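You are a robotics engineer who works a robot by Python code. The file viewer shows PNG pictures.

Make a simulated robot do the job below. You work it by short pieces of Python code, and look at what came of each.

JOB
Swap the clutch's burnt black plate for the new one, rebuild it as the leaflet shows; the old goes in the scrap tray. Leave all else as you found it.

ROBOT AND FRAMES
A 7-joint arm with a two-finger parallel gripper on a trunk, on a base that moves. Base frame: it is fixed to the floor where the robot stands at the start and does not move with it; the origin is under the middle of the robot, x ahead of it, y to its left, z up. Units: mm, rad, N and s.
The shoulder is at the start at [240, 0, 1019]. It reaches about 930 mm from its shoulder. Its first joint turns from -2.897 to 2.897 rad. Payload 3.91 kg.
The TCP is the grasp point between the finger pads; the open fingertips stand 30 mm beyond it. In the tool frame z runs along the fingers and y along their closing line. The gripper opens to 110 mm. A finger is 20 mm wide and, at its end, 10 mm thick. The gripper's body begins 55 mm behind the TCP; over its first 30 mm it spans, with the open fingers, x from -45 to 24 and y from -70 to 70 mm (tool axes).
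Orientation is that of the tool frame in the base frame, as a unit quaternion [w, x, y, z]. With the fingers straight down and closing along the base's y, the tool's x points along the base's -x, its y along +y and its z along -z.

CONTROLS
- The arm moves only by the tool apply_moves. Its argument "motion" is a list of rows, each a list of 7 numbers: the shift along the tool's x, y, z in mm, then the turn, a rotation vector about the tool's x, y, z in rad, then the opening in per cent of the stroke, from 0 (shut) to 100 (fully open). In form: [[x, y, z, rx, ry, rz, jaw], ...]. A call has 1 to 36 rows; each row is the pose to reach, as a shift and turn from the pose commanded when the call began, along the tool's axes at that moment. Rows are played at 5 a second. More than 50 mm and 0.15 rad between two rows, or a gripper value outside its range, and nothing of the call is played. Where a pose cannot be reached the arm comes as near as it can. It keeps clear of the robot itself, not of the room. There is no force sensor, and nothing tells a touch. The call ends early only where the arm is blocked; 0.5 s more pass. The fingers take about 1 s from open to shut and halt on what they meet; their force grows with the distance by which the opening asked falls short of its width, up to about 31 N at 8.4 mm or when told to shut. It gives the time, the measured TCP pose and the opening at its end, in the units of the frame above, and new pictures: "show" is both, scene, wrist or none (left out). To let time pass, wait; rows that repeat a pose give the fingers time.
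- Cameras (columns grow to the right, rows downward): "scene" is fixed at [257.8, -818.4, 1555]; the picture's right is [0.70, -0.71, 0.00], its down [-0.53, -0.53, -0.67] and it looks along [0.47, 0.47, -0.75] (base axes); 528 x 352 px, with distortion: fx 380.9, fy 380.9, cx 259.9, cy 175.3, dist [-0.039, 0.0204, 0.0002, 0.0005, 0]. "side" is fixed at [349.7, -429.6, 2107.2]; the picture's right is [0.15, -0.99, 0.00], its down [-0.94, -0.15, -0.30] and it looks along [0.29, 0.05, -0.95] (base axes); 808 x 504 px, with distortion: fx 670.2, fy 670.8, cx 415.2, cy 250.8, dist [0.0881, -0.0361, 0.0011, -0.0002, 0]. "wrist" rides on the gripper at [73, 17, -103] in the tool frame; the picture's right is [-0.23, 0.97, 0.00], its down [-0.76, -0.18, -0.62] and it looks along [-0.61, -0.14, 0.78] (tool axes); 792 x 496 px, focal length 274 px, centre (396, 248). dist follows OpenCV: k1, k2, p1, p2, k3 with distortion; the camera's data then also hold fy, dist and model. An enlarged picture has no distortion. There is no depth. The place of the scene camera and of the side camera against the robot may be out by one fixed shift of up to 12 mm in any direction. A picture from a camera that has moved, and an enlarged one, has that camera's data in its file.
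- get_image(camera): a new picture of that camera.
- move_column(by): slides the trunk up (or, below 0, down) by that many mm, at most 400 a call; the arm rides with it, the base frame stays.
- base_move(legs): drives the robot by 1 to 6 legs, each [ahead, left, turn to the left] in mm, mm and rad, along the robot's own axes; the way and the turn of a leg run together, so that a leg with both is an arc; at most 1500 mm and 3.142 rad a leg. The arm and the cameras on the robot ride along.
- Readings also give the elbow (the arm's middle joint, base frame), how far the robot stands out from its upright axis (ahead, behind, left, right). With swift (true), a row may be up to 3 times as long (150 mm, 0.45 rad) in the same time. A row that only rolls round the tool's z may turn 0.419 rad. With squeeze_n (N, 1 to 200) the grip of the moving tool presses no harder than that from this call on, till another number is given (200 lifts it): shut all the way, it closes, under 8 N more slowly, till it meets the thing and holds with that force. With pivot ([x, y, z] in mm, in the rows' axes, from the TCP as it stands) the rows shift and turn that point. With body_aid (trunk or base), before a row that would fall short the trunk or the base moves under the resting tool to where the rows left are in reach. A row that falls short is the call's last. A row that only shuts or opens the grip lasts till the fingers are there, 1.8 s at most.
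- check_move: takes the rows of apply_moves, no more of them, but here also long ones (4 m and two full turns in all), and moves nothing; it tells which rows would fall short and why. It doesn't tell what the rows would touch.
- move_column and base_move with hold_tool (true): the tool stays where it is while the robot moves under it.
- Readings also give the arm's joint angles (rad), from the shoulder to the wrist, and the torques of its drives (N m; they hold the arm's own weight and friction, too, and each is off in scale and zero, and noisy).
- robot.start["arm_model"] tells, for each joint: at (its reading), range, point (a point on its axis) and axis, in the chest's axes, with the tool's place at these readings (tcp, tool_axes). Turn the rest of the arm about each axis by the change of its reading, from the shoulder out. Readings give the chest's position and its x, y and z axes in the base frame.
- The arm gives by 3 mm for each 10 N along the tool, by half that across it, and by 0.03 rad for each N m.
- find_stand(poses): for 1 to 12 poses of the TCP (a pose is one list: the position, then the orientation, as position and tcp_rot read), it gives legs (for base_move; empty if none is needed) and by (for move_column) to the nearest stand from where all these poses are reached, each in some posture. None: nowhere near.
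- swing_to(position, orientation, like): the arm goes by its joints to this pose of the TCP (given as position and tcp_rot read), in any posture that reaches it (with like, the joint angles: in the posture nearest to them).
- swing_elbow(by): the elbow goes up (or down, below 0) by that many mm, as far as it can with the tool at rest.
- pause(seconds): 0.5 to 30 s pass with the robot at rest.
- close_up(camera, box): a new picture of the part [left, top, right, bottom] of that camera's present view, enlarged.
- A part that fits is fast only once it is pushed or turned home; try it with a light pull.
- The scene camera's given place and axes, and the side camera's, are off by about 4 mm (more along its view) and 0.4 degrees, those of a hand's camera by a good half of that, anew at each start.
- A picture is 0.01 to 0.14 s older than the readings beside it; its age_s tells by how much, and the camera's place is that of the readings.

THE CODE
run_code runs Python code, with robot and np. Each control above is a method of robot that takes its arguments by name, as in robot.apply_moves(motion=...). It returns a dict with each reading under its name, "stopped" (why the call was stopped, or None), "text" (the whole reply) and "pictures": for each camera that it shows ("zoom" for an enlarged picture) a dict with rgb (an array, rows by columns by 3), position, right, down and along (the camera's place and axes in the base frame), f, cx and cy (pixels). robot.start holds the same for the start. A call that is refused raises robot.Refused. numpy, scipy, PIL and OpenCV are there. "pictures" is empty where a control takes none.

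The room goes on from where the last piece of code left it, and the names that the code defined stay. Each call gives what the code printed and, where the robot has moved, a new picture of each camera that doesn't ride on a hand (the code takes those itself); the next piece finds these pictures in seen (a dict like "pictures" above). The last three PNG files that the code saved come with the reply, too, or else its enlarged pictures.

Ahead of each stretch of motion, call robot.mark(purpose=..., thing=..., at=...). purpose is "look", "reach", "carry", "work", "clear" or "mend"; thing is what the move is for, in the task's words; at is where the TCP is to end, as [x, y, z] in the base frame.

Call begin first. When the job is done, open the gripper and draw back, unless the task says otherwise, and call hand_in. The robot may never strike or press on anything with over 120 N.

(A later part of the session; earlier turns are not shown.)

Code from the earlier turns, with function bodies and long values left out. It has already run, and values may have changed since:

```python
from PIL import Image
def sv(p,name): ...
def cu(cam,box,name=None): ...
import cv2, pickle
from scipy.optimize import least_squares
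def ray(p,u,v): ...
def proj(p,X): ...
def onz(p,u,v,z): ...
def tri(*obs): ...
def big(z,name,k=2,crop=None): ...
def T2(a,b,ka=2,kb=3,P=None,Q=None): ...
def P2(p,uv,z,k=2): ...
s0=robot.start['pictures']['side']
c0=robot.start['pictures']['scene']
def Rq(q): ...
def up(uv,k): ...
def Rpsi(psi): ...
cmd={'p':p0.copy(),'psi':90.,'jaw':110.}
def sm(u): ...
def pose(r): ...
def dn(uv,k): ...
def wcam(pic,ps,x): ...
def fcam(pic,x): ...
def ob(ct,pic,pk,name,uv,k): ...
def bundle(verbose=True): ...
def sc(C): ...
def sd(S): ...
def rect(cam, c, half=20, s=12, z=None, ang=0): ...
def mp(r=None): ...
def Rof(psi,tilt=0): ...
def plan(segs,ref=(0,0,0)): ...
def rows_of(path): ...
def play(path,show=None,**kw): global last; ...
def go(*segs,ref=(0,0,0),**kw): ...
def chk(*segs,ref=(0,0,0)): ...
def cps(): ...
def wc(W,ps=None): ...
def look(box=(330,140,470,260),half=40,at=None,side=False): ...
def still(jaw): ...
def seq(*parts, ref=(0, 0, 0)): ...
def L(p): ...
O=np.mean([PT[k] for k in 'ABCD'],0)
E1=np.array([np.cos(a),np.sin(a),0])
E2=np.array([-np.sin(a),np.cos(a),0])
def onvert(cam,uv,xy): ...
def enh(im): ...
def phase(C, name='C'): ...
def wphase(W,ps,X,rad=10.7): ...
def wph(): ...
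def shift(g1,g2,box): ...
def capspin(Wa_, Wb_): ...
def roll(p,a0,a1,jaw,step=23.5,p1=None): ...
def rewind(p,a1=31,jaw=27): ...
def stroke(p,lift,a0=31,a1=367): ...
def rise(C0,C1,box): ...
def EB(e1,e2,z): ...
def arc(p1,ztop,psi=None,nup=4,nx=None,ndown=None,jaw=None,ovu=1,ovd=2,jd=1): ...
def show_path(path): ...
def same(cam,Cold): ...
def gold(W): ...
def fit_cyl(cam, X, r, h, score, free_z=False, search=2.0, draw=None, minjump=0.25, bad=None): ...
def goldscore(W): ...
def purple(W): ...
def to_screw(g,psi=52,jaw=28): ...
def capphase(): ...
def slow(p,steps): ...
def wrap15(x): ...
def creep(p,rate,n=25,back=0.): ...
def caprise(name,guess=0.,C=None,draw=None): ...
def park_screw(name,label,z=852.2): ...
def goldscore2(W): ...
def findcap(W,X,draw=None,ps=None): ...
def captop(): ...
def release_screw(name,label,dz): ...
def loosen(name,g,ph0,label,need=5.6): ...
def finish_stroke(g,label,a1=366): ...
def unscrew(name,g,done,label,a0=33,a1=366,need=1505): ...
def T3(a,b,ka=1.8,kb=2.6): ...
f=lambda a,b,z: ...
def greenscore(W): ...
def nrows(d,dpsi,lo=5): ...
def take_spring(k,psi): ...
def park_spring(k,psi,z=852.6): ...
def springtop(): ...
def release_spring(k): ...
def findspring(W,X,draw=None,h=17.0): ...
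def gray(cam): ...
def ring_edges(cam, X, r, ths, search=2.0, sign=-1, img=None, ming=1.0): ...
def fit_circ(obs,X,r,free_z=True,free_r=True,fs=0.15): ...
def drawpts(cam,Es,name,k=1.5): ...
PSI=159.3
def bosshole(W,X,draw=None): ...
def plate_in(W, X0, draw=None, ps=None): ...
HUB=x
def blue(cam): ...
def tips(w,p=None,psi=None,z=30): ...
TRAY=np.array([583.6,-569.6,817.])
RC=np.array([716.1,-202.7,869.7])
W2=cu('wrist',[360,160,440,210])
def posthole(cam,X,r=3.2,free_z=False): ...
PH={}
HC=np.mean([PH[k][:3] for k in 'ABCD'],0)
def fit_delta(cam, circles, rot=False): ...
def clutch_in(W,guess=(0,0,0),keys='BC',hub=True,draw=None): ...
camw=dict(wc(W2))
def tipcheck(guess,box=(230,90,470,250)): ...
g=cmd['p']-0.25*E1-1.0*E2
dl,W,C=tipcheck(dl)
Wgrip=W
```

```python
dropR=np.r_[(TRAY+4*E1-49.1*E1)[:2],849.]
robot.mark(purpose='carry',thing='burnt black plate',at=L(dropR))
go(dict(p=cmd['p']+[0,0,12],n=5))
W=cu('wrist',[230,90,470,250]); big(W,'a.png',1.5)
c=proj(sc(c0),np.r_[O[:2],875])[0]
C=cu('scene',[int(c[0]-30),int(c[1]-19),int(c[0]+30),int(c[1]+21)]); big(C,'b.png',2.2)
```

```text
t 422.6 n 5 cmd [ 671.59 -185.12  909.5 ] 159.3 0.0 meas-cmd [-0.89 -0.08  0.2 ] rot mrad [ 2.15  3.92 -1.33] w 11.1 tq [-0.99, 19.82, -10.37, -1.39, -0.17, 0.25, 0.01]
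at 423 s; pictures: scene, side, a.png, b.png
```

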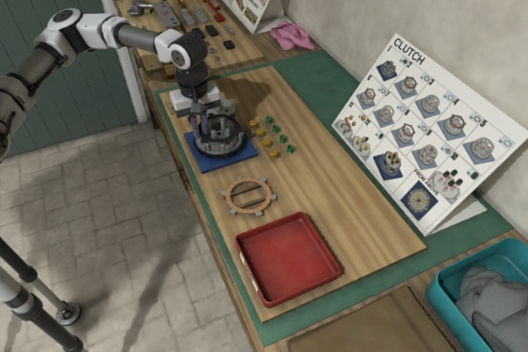

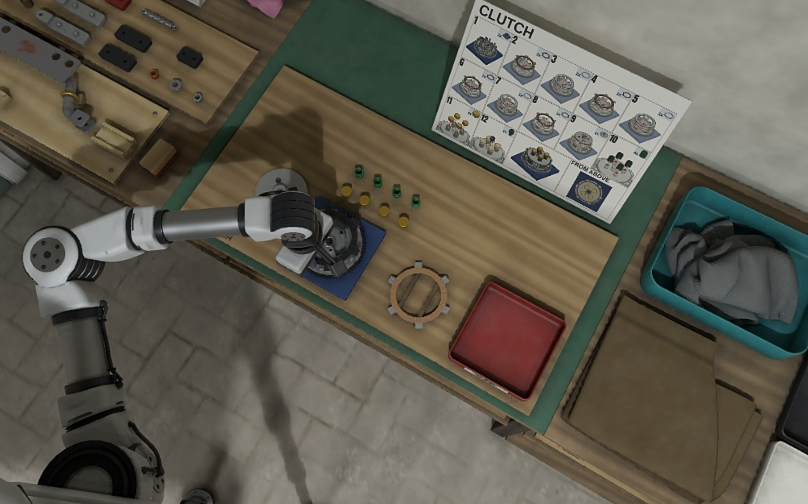

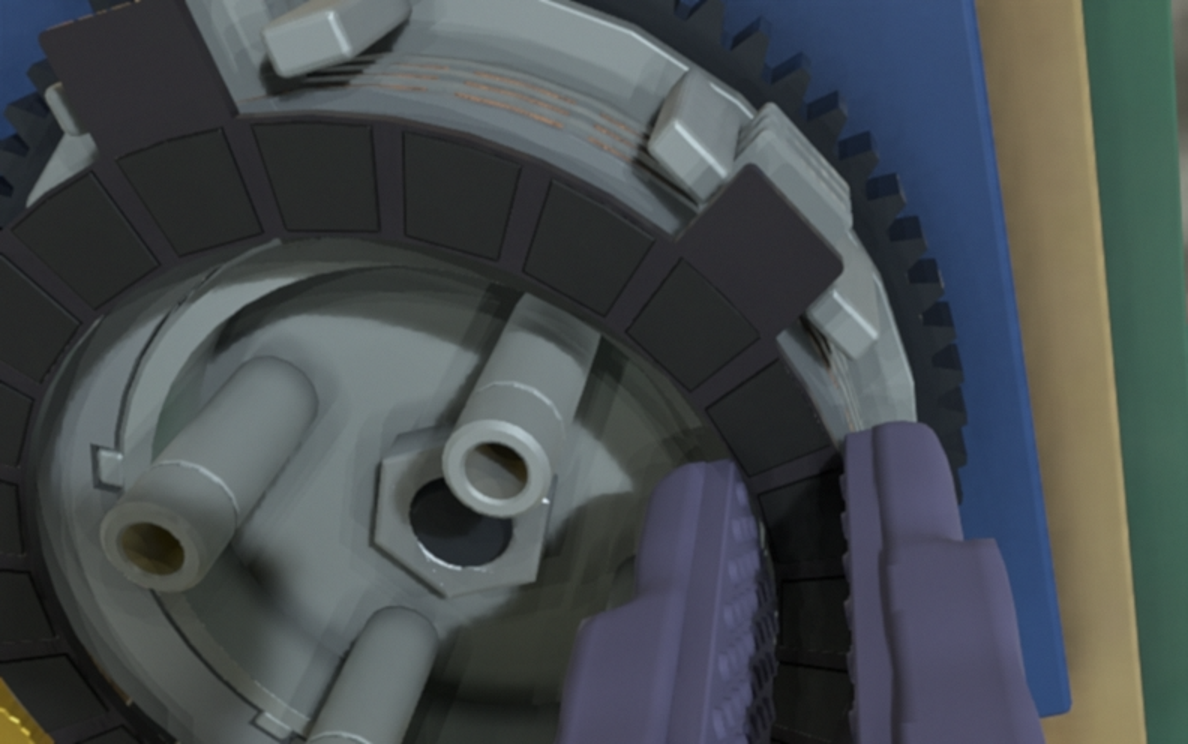

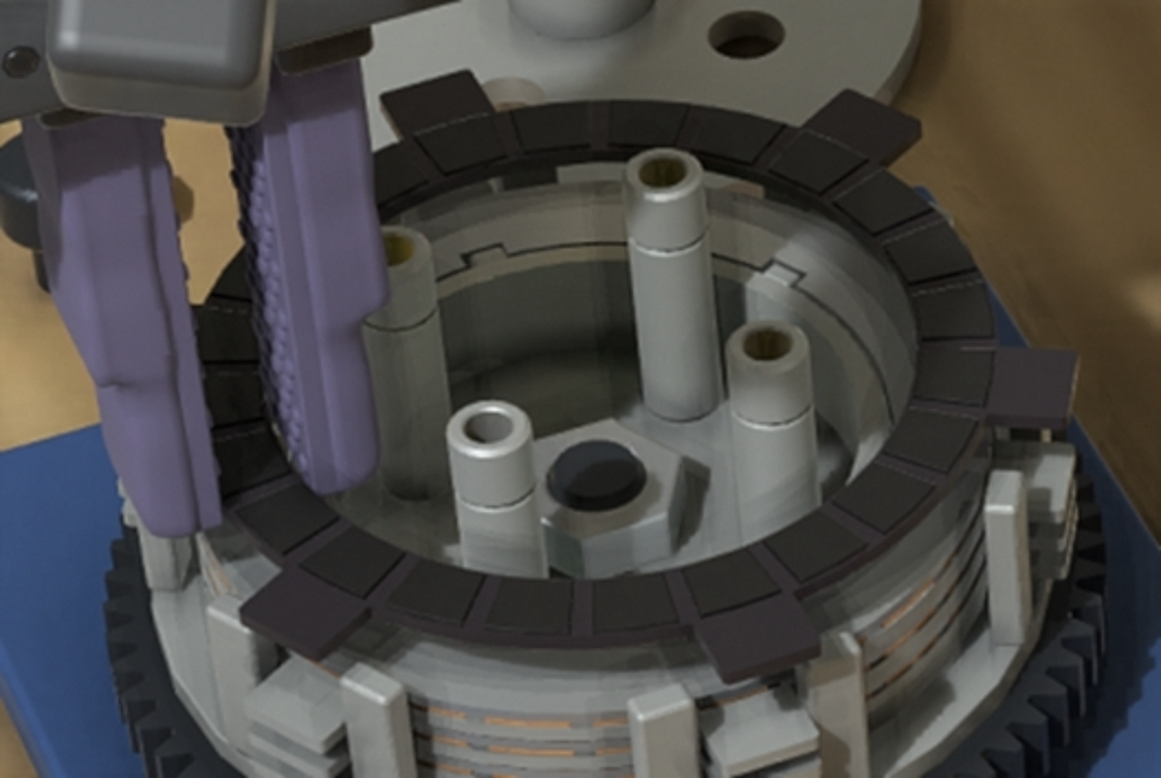

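```python
segs=[dict(p=np.r_[cmd['p'][:2],945],n=4),dict(p=np.r_[dropR[:2],945],n=14,ov=1),dict(p=dropR+[0,0,7],n=8,ov=5)]
pp=plan(segs)
for e in pp: print(np.round(e[0],0),end=' ')
print(); r=robot.check_move(motion=rows_of(pp)); print(r['text'])
play(pp)
W=cu('wrist',[150,40,550,290]); big(W,'a.png',1.5)
c=proj(sc(c0),TRAY)[0]; C=cu('scene',[int(c[0]-66),int(c[1]-48),int(c[0]+66),int(c[1]+40)]); big(C,'b.png',2.2)
```

```text
[ 672. -185.  915.] [ 672. -185.  927.] [ 672. -185.  939.] [ 670. -190.  945.] [ 664. -206.  945.] [ 656. -229.  945.] [ 646. -258.  945.] [ 634. -293.  945.] [ 620. -330.  945.] [ 607. -369.  945.] [ 593. -409.  945.] [ 579. -446.  945.] [ 567. -481.  941.] [ 557. -510.  931.] [ 549. -533.  917.] [ 543. -548.  900.] [ 541. -554.  884.] [ 541. -554.  870.] [ 541. -554.  860.] [ 541. -554.  856.] 
every row is in reach
t 427.0 n 20 cmd [ 541.41 -553.65  856.  ] 159.3 0.0 meas-cmd [-1.51  0.65 -1.9 ] rot mrad [-2.15 -3.92 -1.33] w 11.1 tq [-1.14, 26.06, -9.61, -0.98, -0.03, 0.06, 0.01]
at 427 s; pictures: scene, side, a.png, b.png
```

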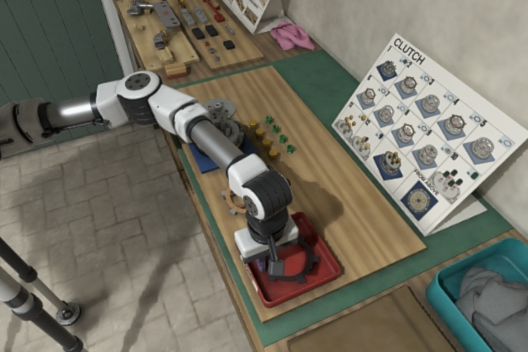

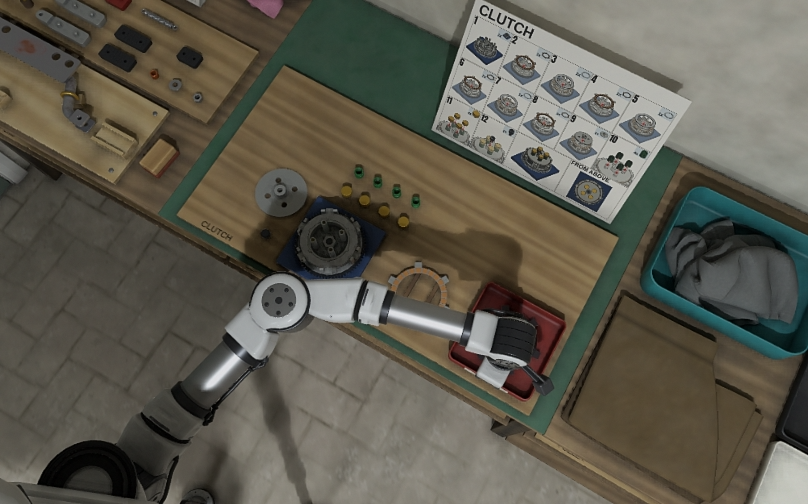

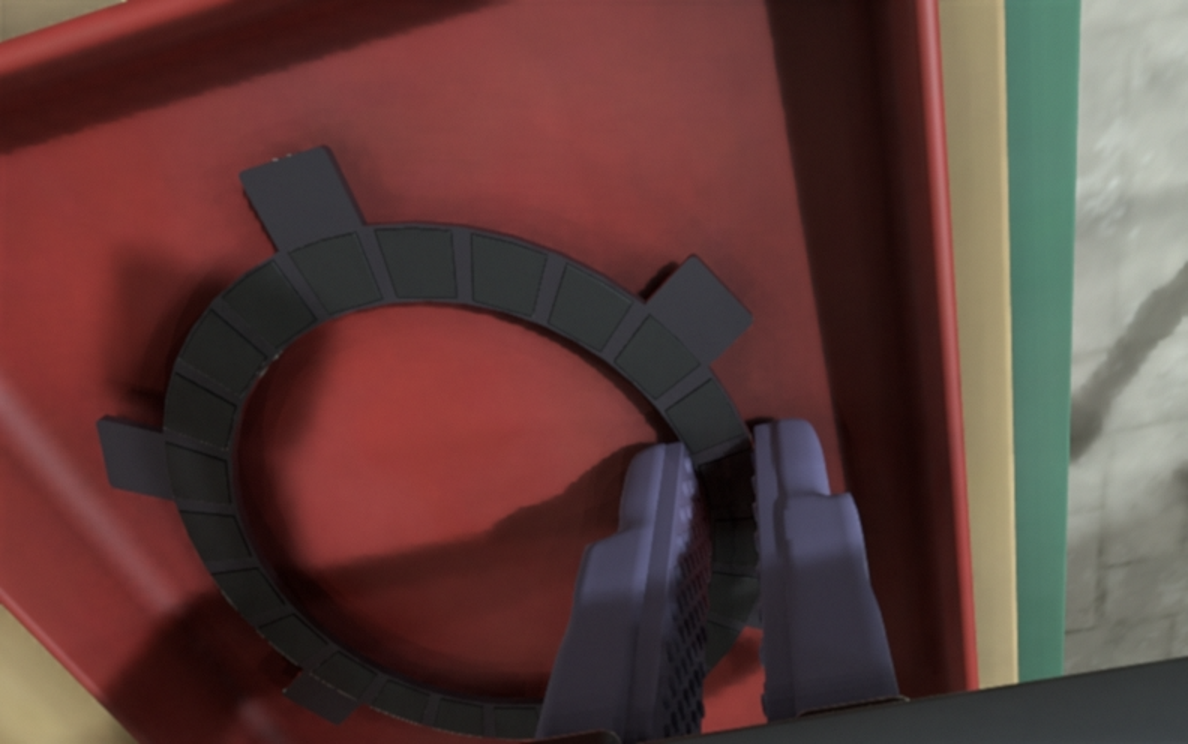

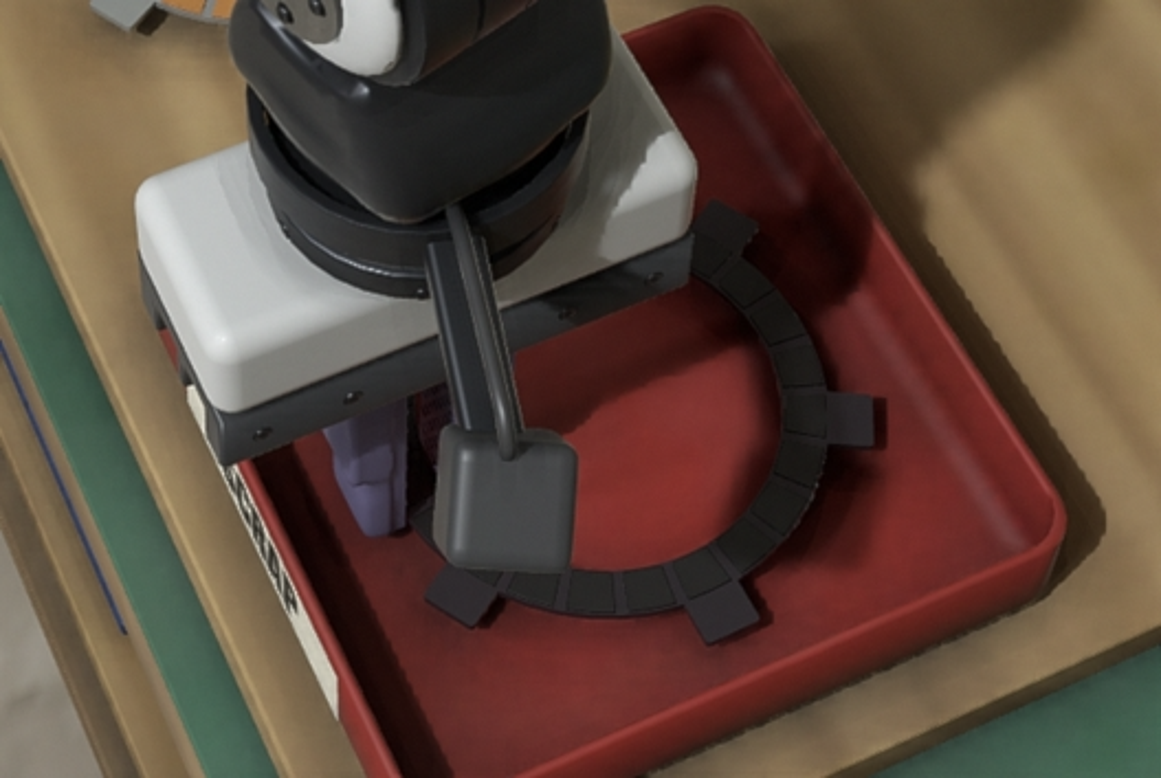

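```python
Wa=cu('wrist',[230,90,470,250])
go(dict(p=np.r_[cmd['p'][:2],847.6],n=3))
Wb=cu('wrist',[230,90,470,250])
robot.mark(purpose='clear',thing='burnt black plate',at=L(cmd['p']))
play(seq(20))
Wc=cu('wrist',[230,90,470,250])
Image.fromarray(np.vstack([np.hstack([Wgrip['rgb'],Wa['rgb']]),np.hstack([Wb['rgb'],Wc['rgb']])])).save('a.png')
c=proj(sc(c0),np.r_[O[:2],868])[0]
C1=cu('scene',[int(c[0]-27),int(c[1]-17),int(c[0]+27),int(c[1]+19)]); big(C1,'b.png',2.2)
c=proj(sd(s0),np.r_[O[:2],868])[0]
S1=cu('side',[int(c[0]-56),int(c[1]-35),int(c[0]+56),int(c[1]+35)]); big(S1,'c.png',1.5)
```

```text
t 427.8 n 3 cmd [ 541.41 -553.65  847.6 ] 159.3 0.0 meas-cmd [-1.11  0.85  1.2 ] rot mrad [-2.15 -3.92 -1.33] w 11.1 tq [0.23, 24.31, -8.75, -1.36, -0.05, 0.05, 0.01] 
t 428.8 n 1 cmd [ 541.41 -553.65  847.6 ] 159.3 0.0 meas-cmd [-2.11  1.65  0.6 ] rot mrad [-0.51 -2.78 -1.33] w 20.1 tq [-0.84, 25.02, -9.08, -1.04, -0.1, 0.16, 0.01]
at 429 s; pictures: scene, side, a.png, b.png, c.png
```

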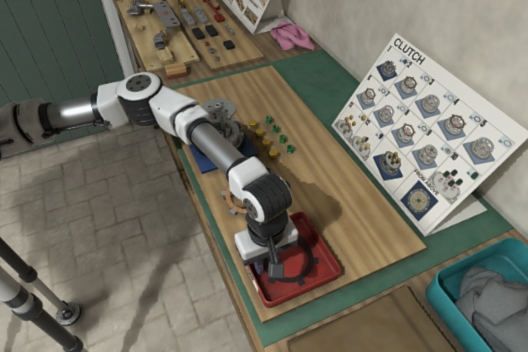

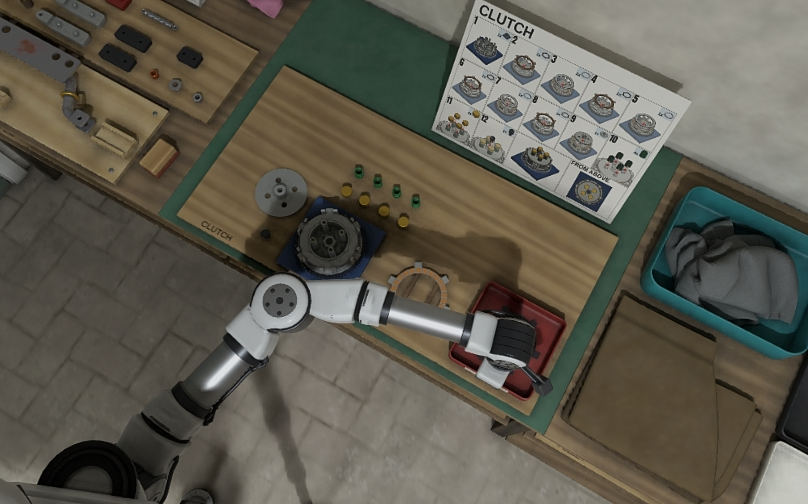

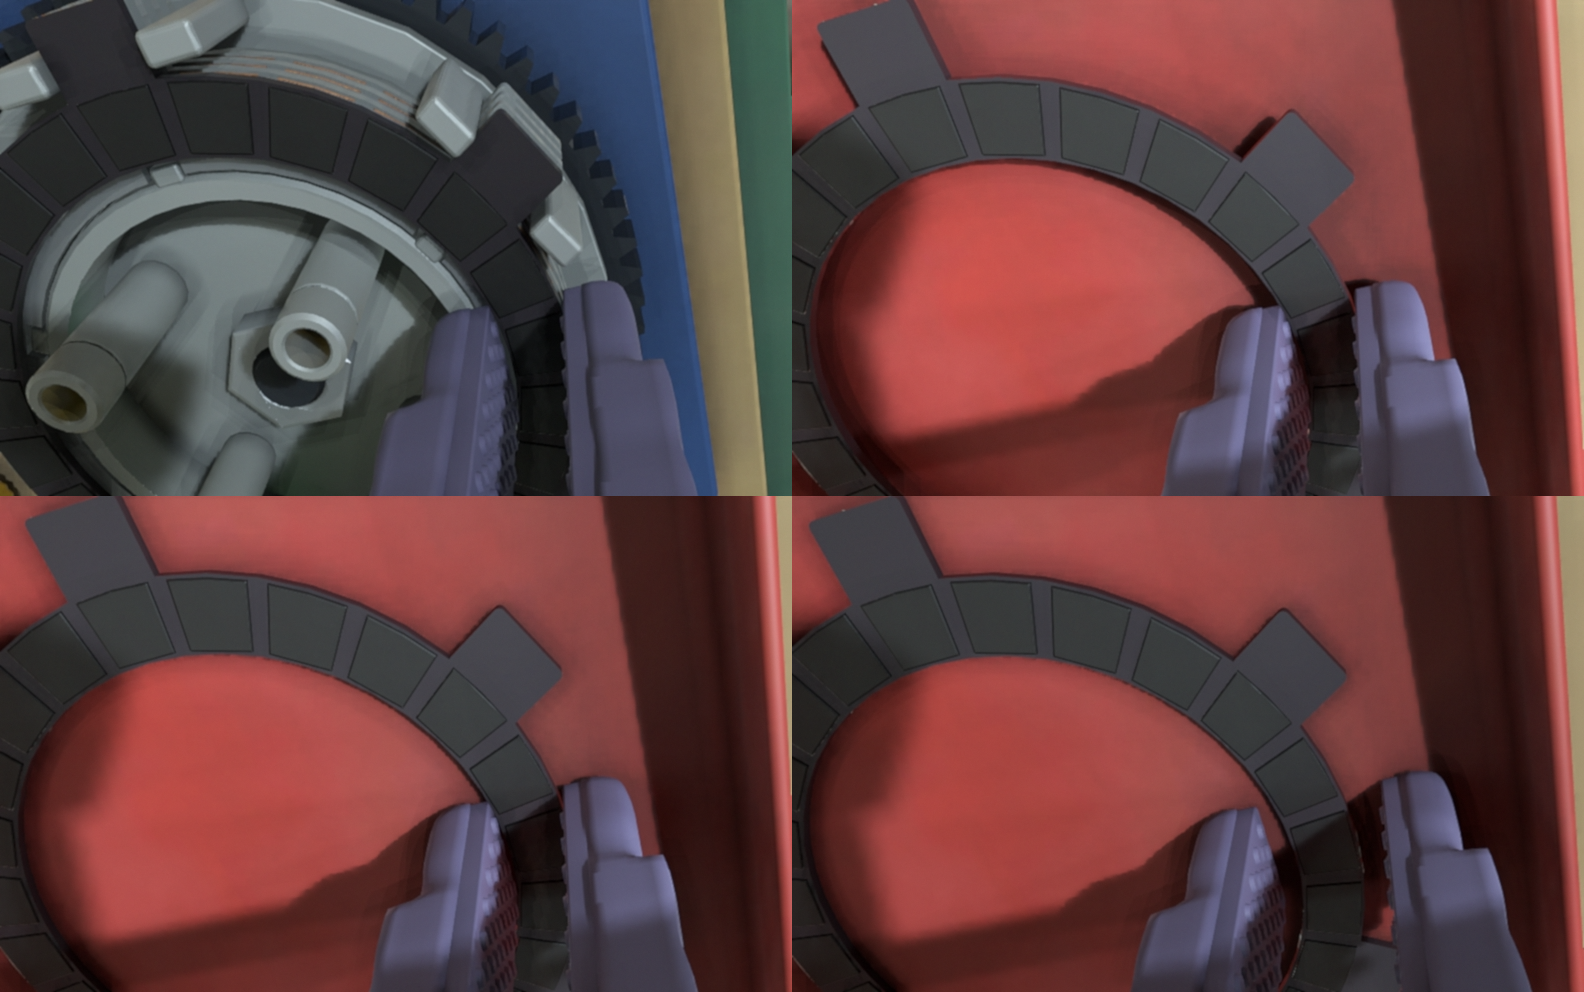

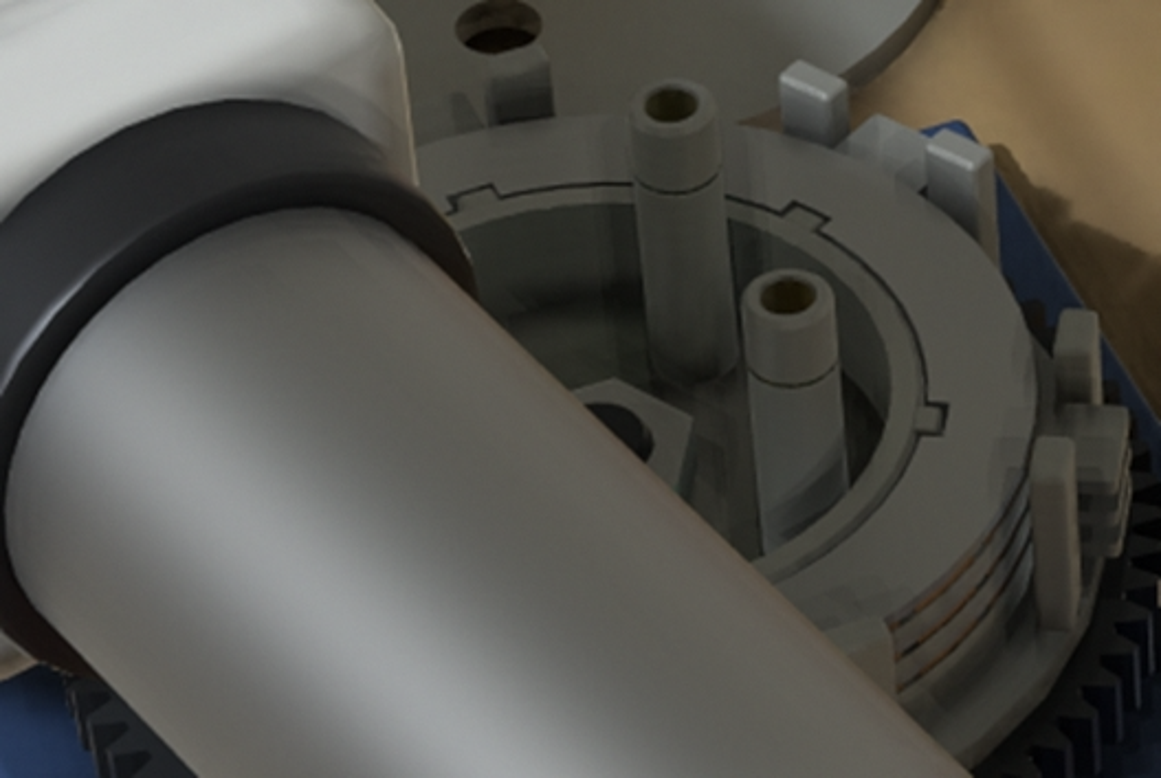

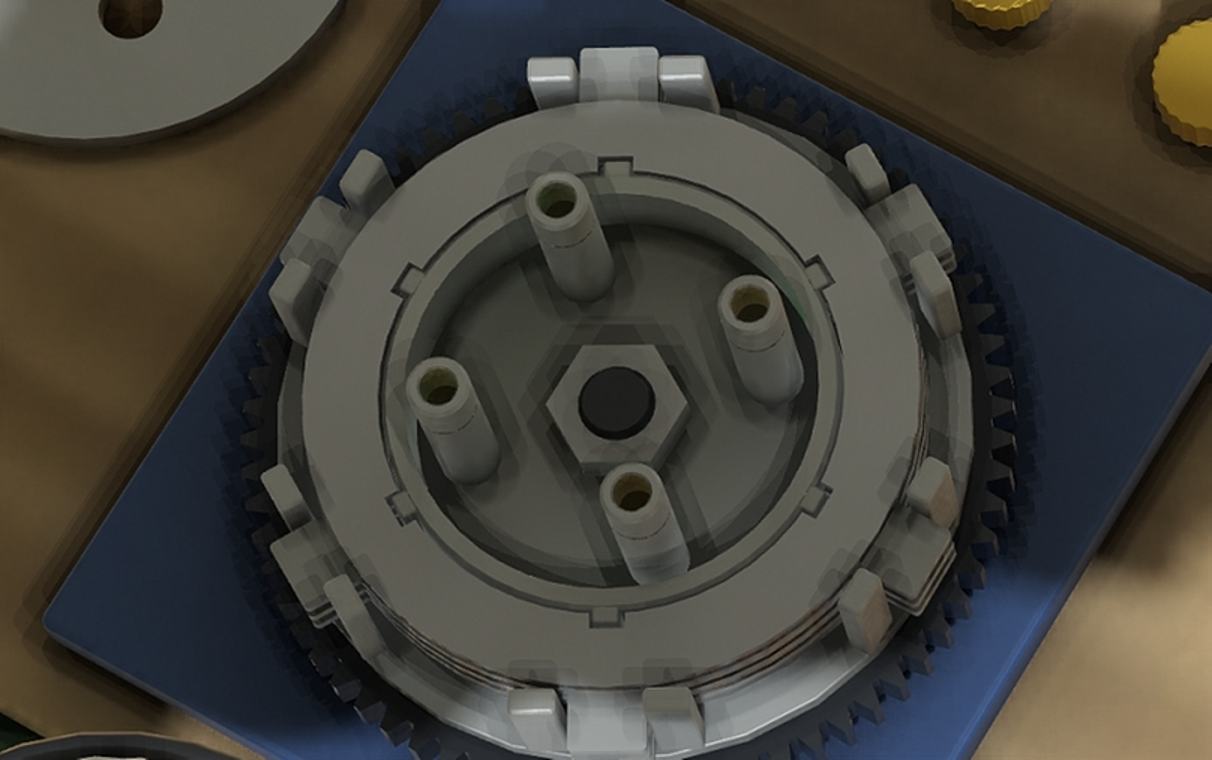

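```python
NC=np.array([645.4,-388.9,825.3])
gN=np.r_[(NC-49.1*E1)[:2],853.]
robot.mark(purpose='reach',thing='new clutch plate',at=L(gN))
play(plan(arc(gN+[0,0,7.5],895,nup=4,nx=8,ndown=5,ovd=3)))
W=cu('wrist',[170,50,490,255]); big(W,'a.png',1.5)
c=proj(sc(c0),NC)[0]; C=cu('scene',[int(c[0]-36),int(c[1]-24),int(c[0]+36),int(c[1]+24)]); big(C,'b.png',2.2)
c=proj(sd(s0),NC)[0]; S=cu('side',[int(c[0]-60),int(c[1]-38),int(c[0]+60),int(c[1]+38)]); big(S,'c.png',1.5)
```

```text
t 431.9 n 13 cmd [ 599.47 -371.53  860.5 ] 159.3 0.0 meas-cmd [-2.57  1.13  0.1 ] rot mrad [-2.15 -3.92 -1.33] w 20.1 tq [-0.99, 21.45, -10.45, -1.05, -0.08, 0.1, 0.01]
at 432 s; pictures: scene, side, a.png, b.png, c.png
```

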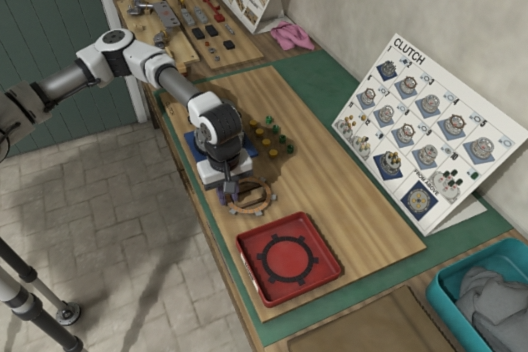

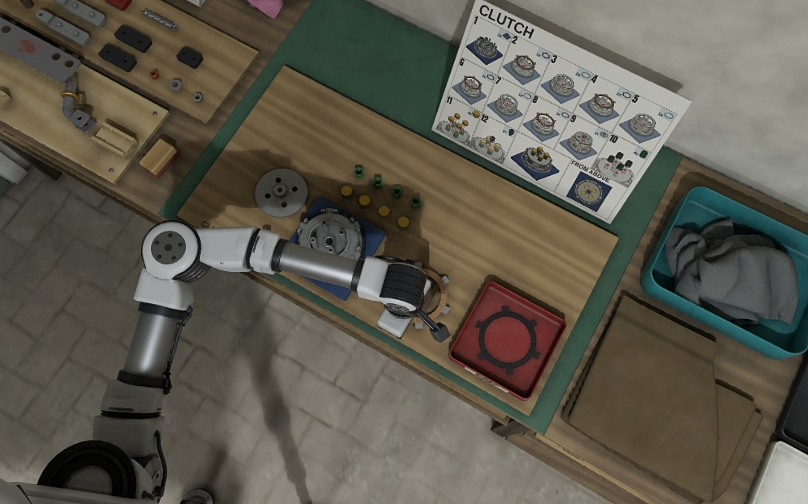

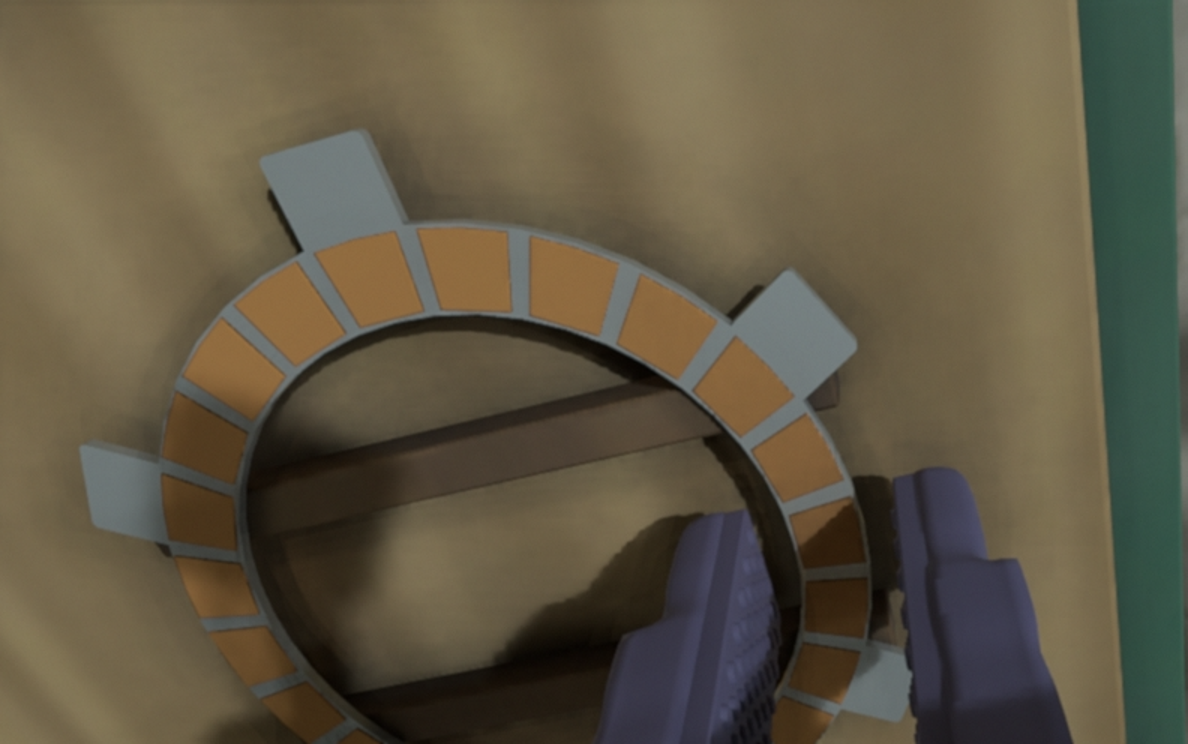

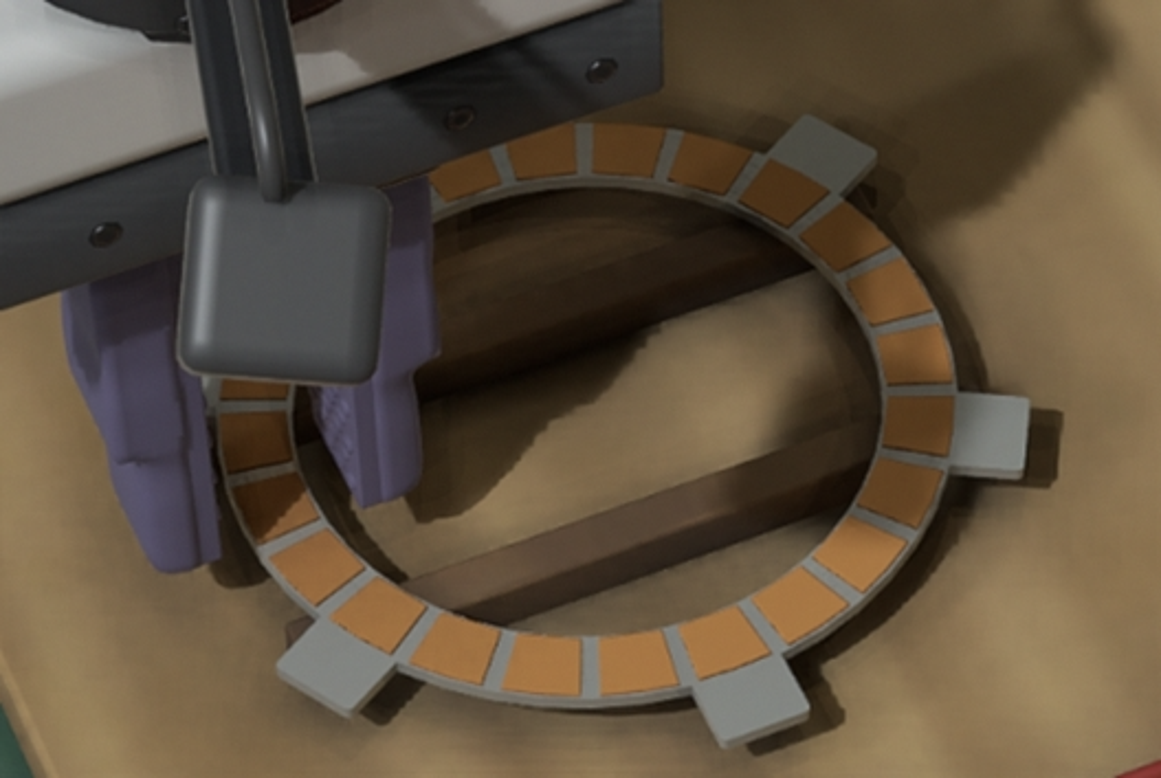

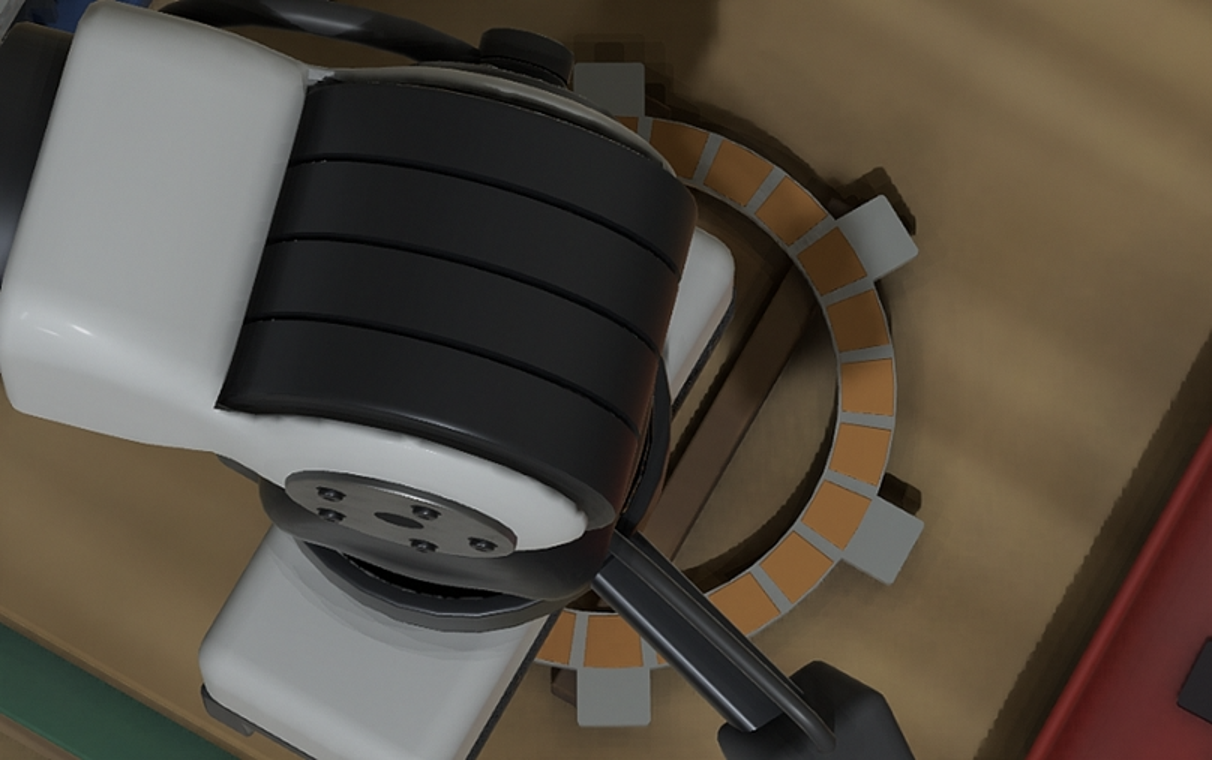

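```python
def orange(cam):
    im=cv2.GaussianBlur(cam['rgb'].astype(np.float32),(0,0),0.5); s=im.sum(2)+15
    return ((im[...,0]-im[...,2])/s).astype(np.float32)
def pad_pts(cam,c,yaw,thr=0.2):
    # pixel of each whole pad's centre, found in a top-down view
    s=10; im=rect(cam,c,60,s); o=orange(dict(rgb=im)); g=(np.arange(1200)-600+.5)/s; U,V=np.meshgrid(g,g); rr=np.hypot(U,V)
    m=((o>thr)&(rr>43)&(rr<56)).astype(np.uint8); m=cv2.morphologyEx(m,cv2.MORPH_OPEN,np.ones((9,9),np.uint8))
    n,lab_,st,ce=cv2.connectedComponentsWithStats(m); out=[]
    ar=st[1:,4]/s/s; med=np.median(ar[ar>70]) if (ar>70).any() else 0
    for i in range(1,n):
        if abs(st[i,4]/s/s-med)<0.05*med:
            X=np.array(c)+[-(ce[i,1]-599.5)/s,-(ce[i,0]-599.5)/s,0]; a=np.degrees(np.arctan2(X[1]-c[1],X[0]-c[0]))
            out.append((int(round((a-yaw)/15))%24,proj(cam,X)[0]))
    return out,med
def fit_pads(obs,c,yaw,Rp=None,tilt=False):
    def model(x,k):
        a=np.radians(x[3]+15*np.array(k)); r=Rp or x[4]; v=r*np.stack([np.cos(a),np.sin(a),0*a],1)
        if tilt: v[:,2]=np.radians(x[5])*(v@E1)+np.radians(x[6])*(v@E2)
        return x[:3]+v
    def res(x):
        out=[]
        for cam,pts in obs:
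            X=model(x,[k for k,_ in pts]); d=np.linalg.norm(X-cam['position'],axis=1)[:,None]
            out.append(((proj(cam,X)-np.array([u for _,u in pts]))*d/cam['f']).ravel())
        return np.concatenate(out)
    s=least_squares(res,np.r_[c,yaw,49.7,0,0],loss='cauchy',f_scale=0.1); return s.x,round(float(np.median(np.abs(res(s.x)))),3),[len(p) for _,p in obs]
ps_,m1=pad_pts(sd(S),NC,9.3); pc_,m2=pad_pts(sc(C),NC,9.3); print(m1,m2)
xf,e,n=fit_pads([(sd(S),ps_),(sc(C),pc_)],NC,9.3); print(xf,e,n); RP=xf[4]
pw,m3=pad_pts(wc(W),xf[:3]+[1,0,0],9.3); print(m3)
xw,e,n=fit_pads([(wc(W),pw)],xf[:3],9.3,Rp=RP); print(xw,e,n)
print(fit_pads([(wc(W),pw)],xf[:3],9.3,Rp=RP,tilt=True))
drawpts(wc(W),[np.array([u for _,u in pw])],'a.png')
camw=dict(wc(W)); dn_=xw[:3]-xf[:3]; camw['position']=camw['position']-dn_
for uw,us in (((748,510),(362,506)),((894,478),(220,558))):
    X,e=tri((camw,*dn(uw,1.5)),(sc(C),*dn(us,2.2))); print(X,e,'tool',Rof(PSI).T@(X+dn_-cmd['p']))
T=cmd['p']-xw[:3]; print('radial',T@-E1,'tang',T@E2,'tip above pad top',T[2]-30)
Z=cu('scene',[int(proj(sc(c0),NC-53*E2)[0][0]-10),int(proj(sc(c0),NC-53*E2)[0][1]-7),int(proj(sc(c0),NC-53*E2)[0][0]+11),int(proj(sc(c0),NC-53*E2)[0][1]+7)]); big(Z,'b.png',2)
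```

```text
100.06 102.23
[ 645.5  -389.6   825.71    9.3    49.95    0.      0.  ] 0.049 [8, 15]
96.89
[ 646.83 -389.68  825.52    9.43   49.7     0.      0.  ] 0.023 [13]
(array([ 646.81, -389.68,  825.56,    9.45,   50.41,   -0.06,    0.03]), 0.019, [13])
[ 604.62 -384.64  831.8 ] [0.21, 0.21] tool [ 10.05 -10.71  28.89]
[ 584.33 -376.56  830.68] [0.04, 0.04] tool [ 9.66 11.12 30.01]
radial 50.709346454593806 tang 0.22238859596576074 tip above pad top 4.980750571552221
at 432 s; pictures: a.png, b.png
```

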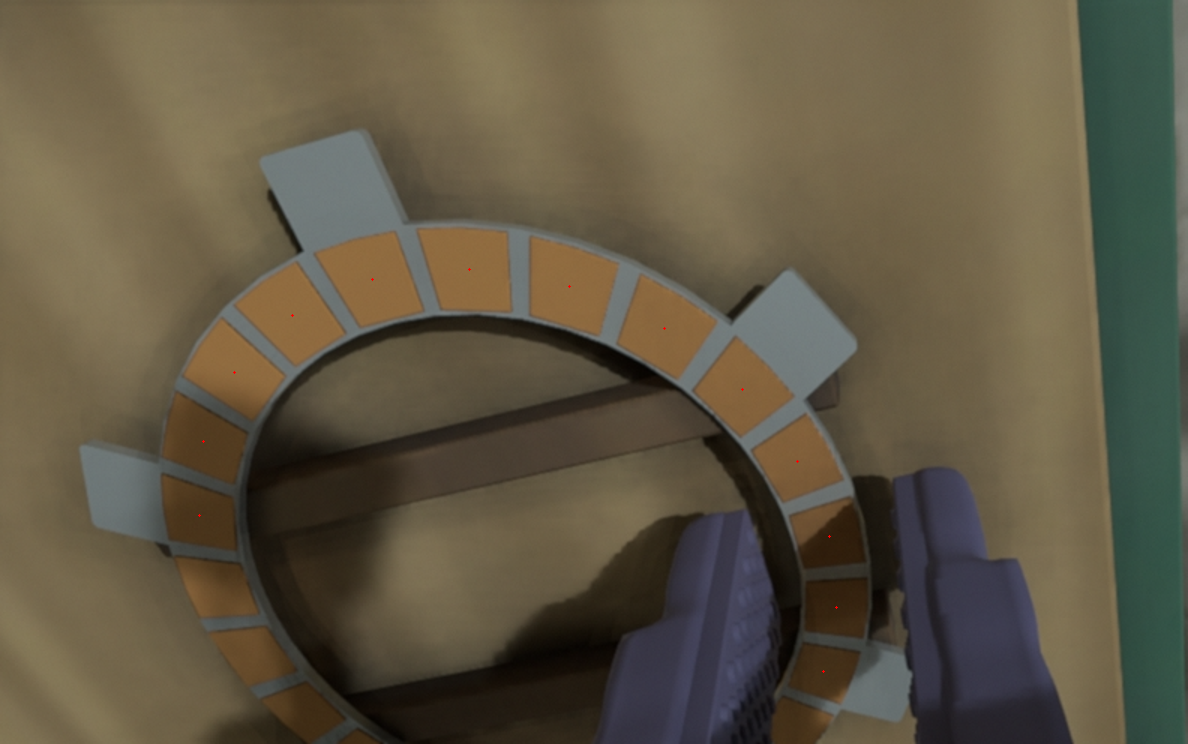

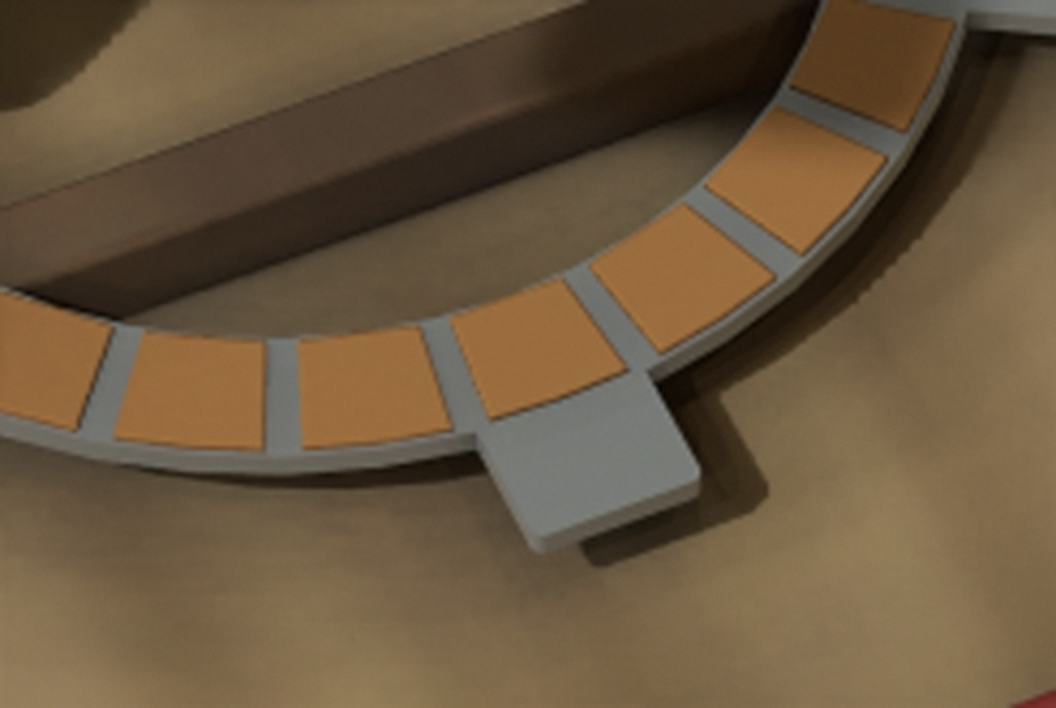

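```python
def newring(guess,yaw=9.3,tilt=False,box=(170,50,490,255)):
    W=cu('wrist',list(box)); pw,m=pad_pts(wc(W),np.array(guess),yaw); x,e,n=fit_pads([(wc(W),pw)],guess,yaw,Rp=RP,tilt=tilt)
    T=cmd['p']-x[:3]; print('   ring',x,e,n,'| hand radial %.2f tang %.2f tip-padtop %.2f'%(T@-E1,T@E2,T[2]-30)); return x,W
g=cmd['p']+1.3*E1-0.3*E2+[0,0,-7.7]
go(dict(p=g+[0,0,3],n=2),dict(p=g,n=2,ov=1))
x,W=newring(xw[:3]); big(W,'a.png',1.5)
```

```text
t 433.0 n 3 cmd [ 600.58 -372.27  852.8 ] 159.3 0.0 meas-cmd [-2.08  0.27  0.2 ] rot mrad [-2.15 -3.92 -1.33] w 20.1 tq [-0.27, 20.94, -10.25, -1.17, -0.04, 0.03, -0.02] 
   ring [ 646.85 -389.2   825.25    9.38   49.7     0.      0.  ] 0.019 [14] | hand radial 49.26 tang -0.53 tip-padtop -2.45
at 433 s; pictures: scene, side, a.png
```

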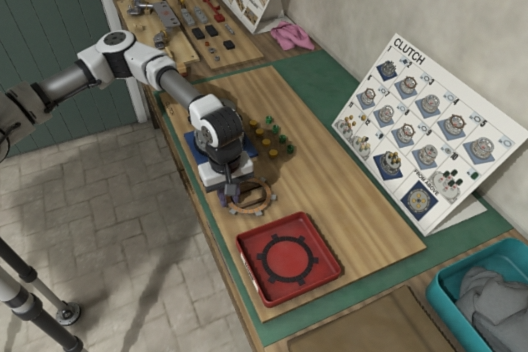

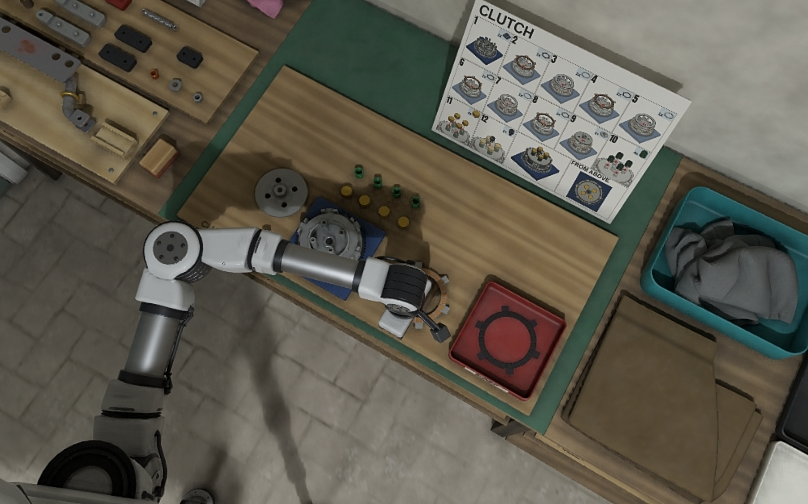

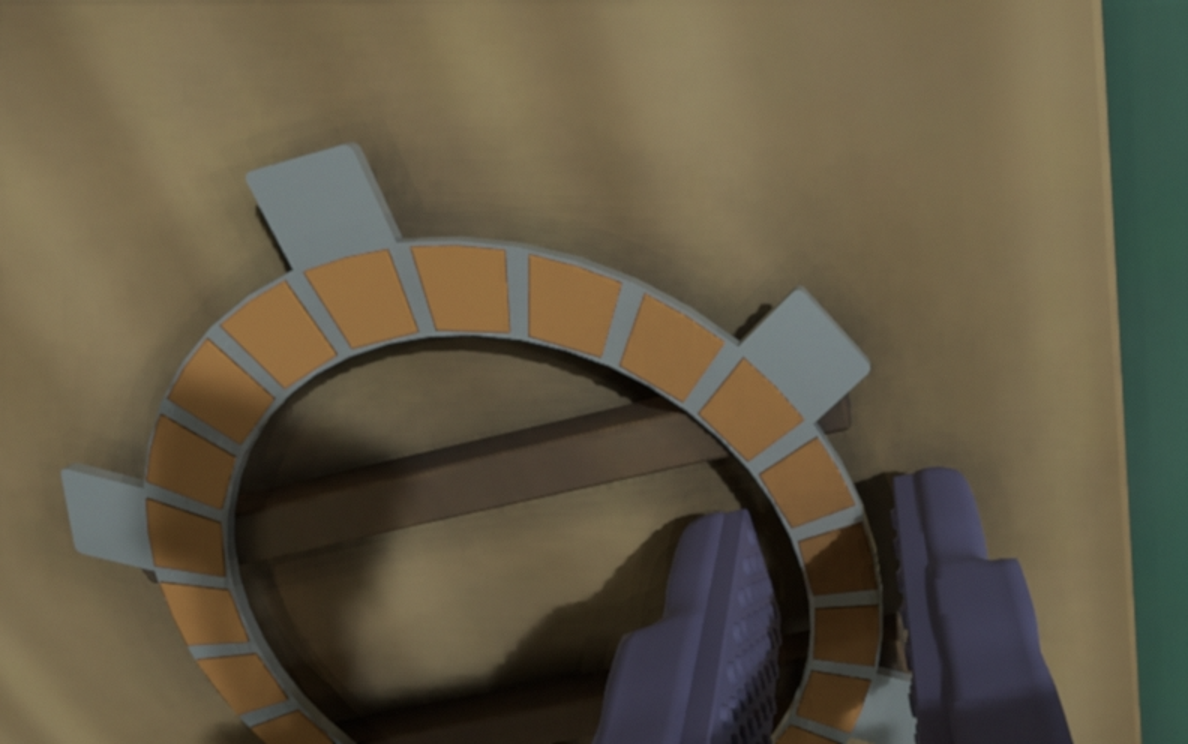

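```python
g=cmd['p']+0.4*E2+[0,0,-0.25]
play(seq([dict(p=g,n=1)],0))
x,W=newring(x[:3],tilt=True); big(W,'a.png',1.5)
Wn=cu('wrist',[230,90,470,250])
Image.fromarray(((Wn['rgb'].astype(float)*0.5+Wgrip['rgb'].astype(float)*0.8).clip(0,255)).astype(np.uint8)).resize((1188,744)).save('b.png')
xN=x.copy(); pN=cmd['p'].copy()
```

```text
t 433.8 n 2 cmd [ 600.72 -371.9   852.55] 159.3 0.0 meas-cmd [-2.32 -0.2   0.35] rot mrad [-2.15 -3.92 -1.33] w 11.1 tq [-0.73, 21.43, -10.53, -1.23, -0.08, 0.12, 0.02] 
   ring [ 646.67 -389.65  825.26    8.48   51.82   -0.17   -0.1 ] 0.011 [10] | hand radial 49.25 tang 0.35 tip-padtop -2.71
at 434 s; pictures: scene, side, a.png, b.png
```

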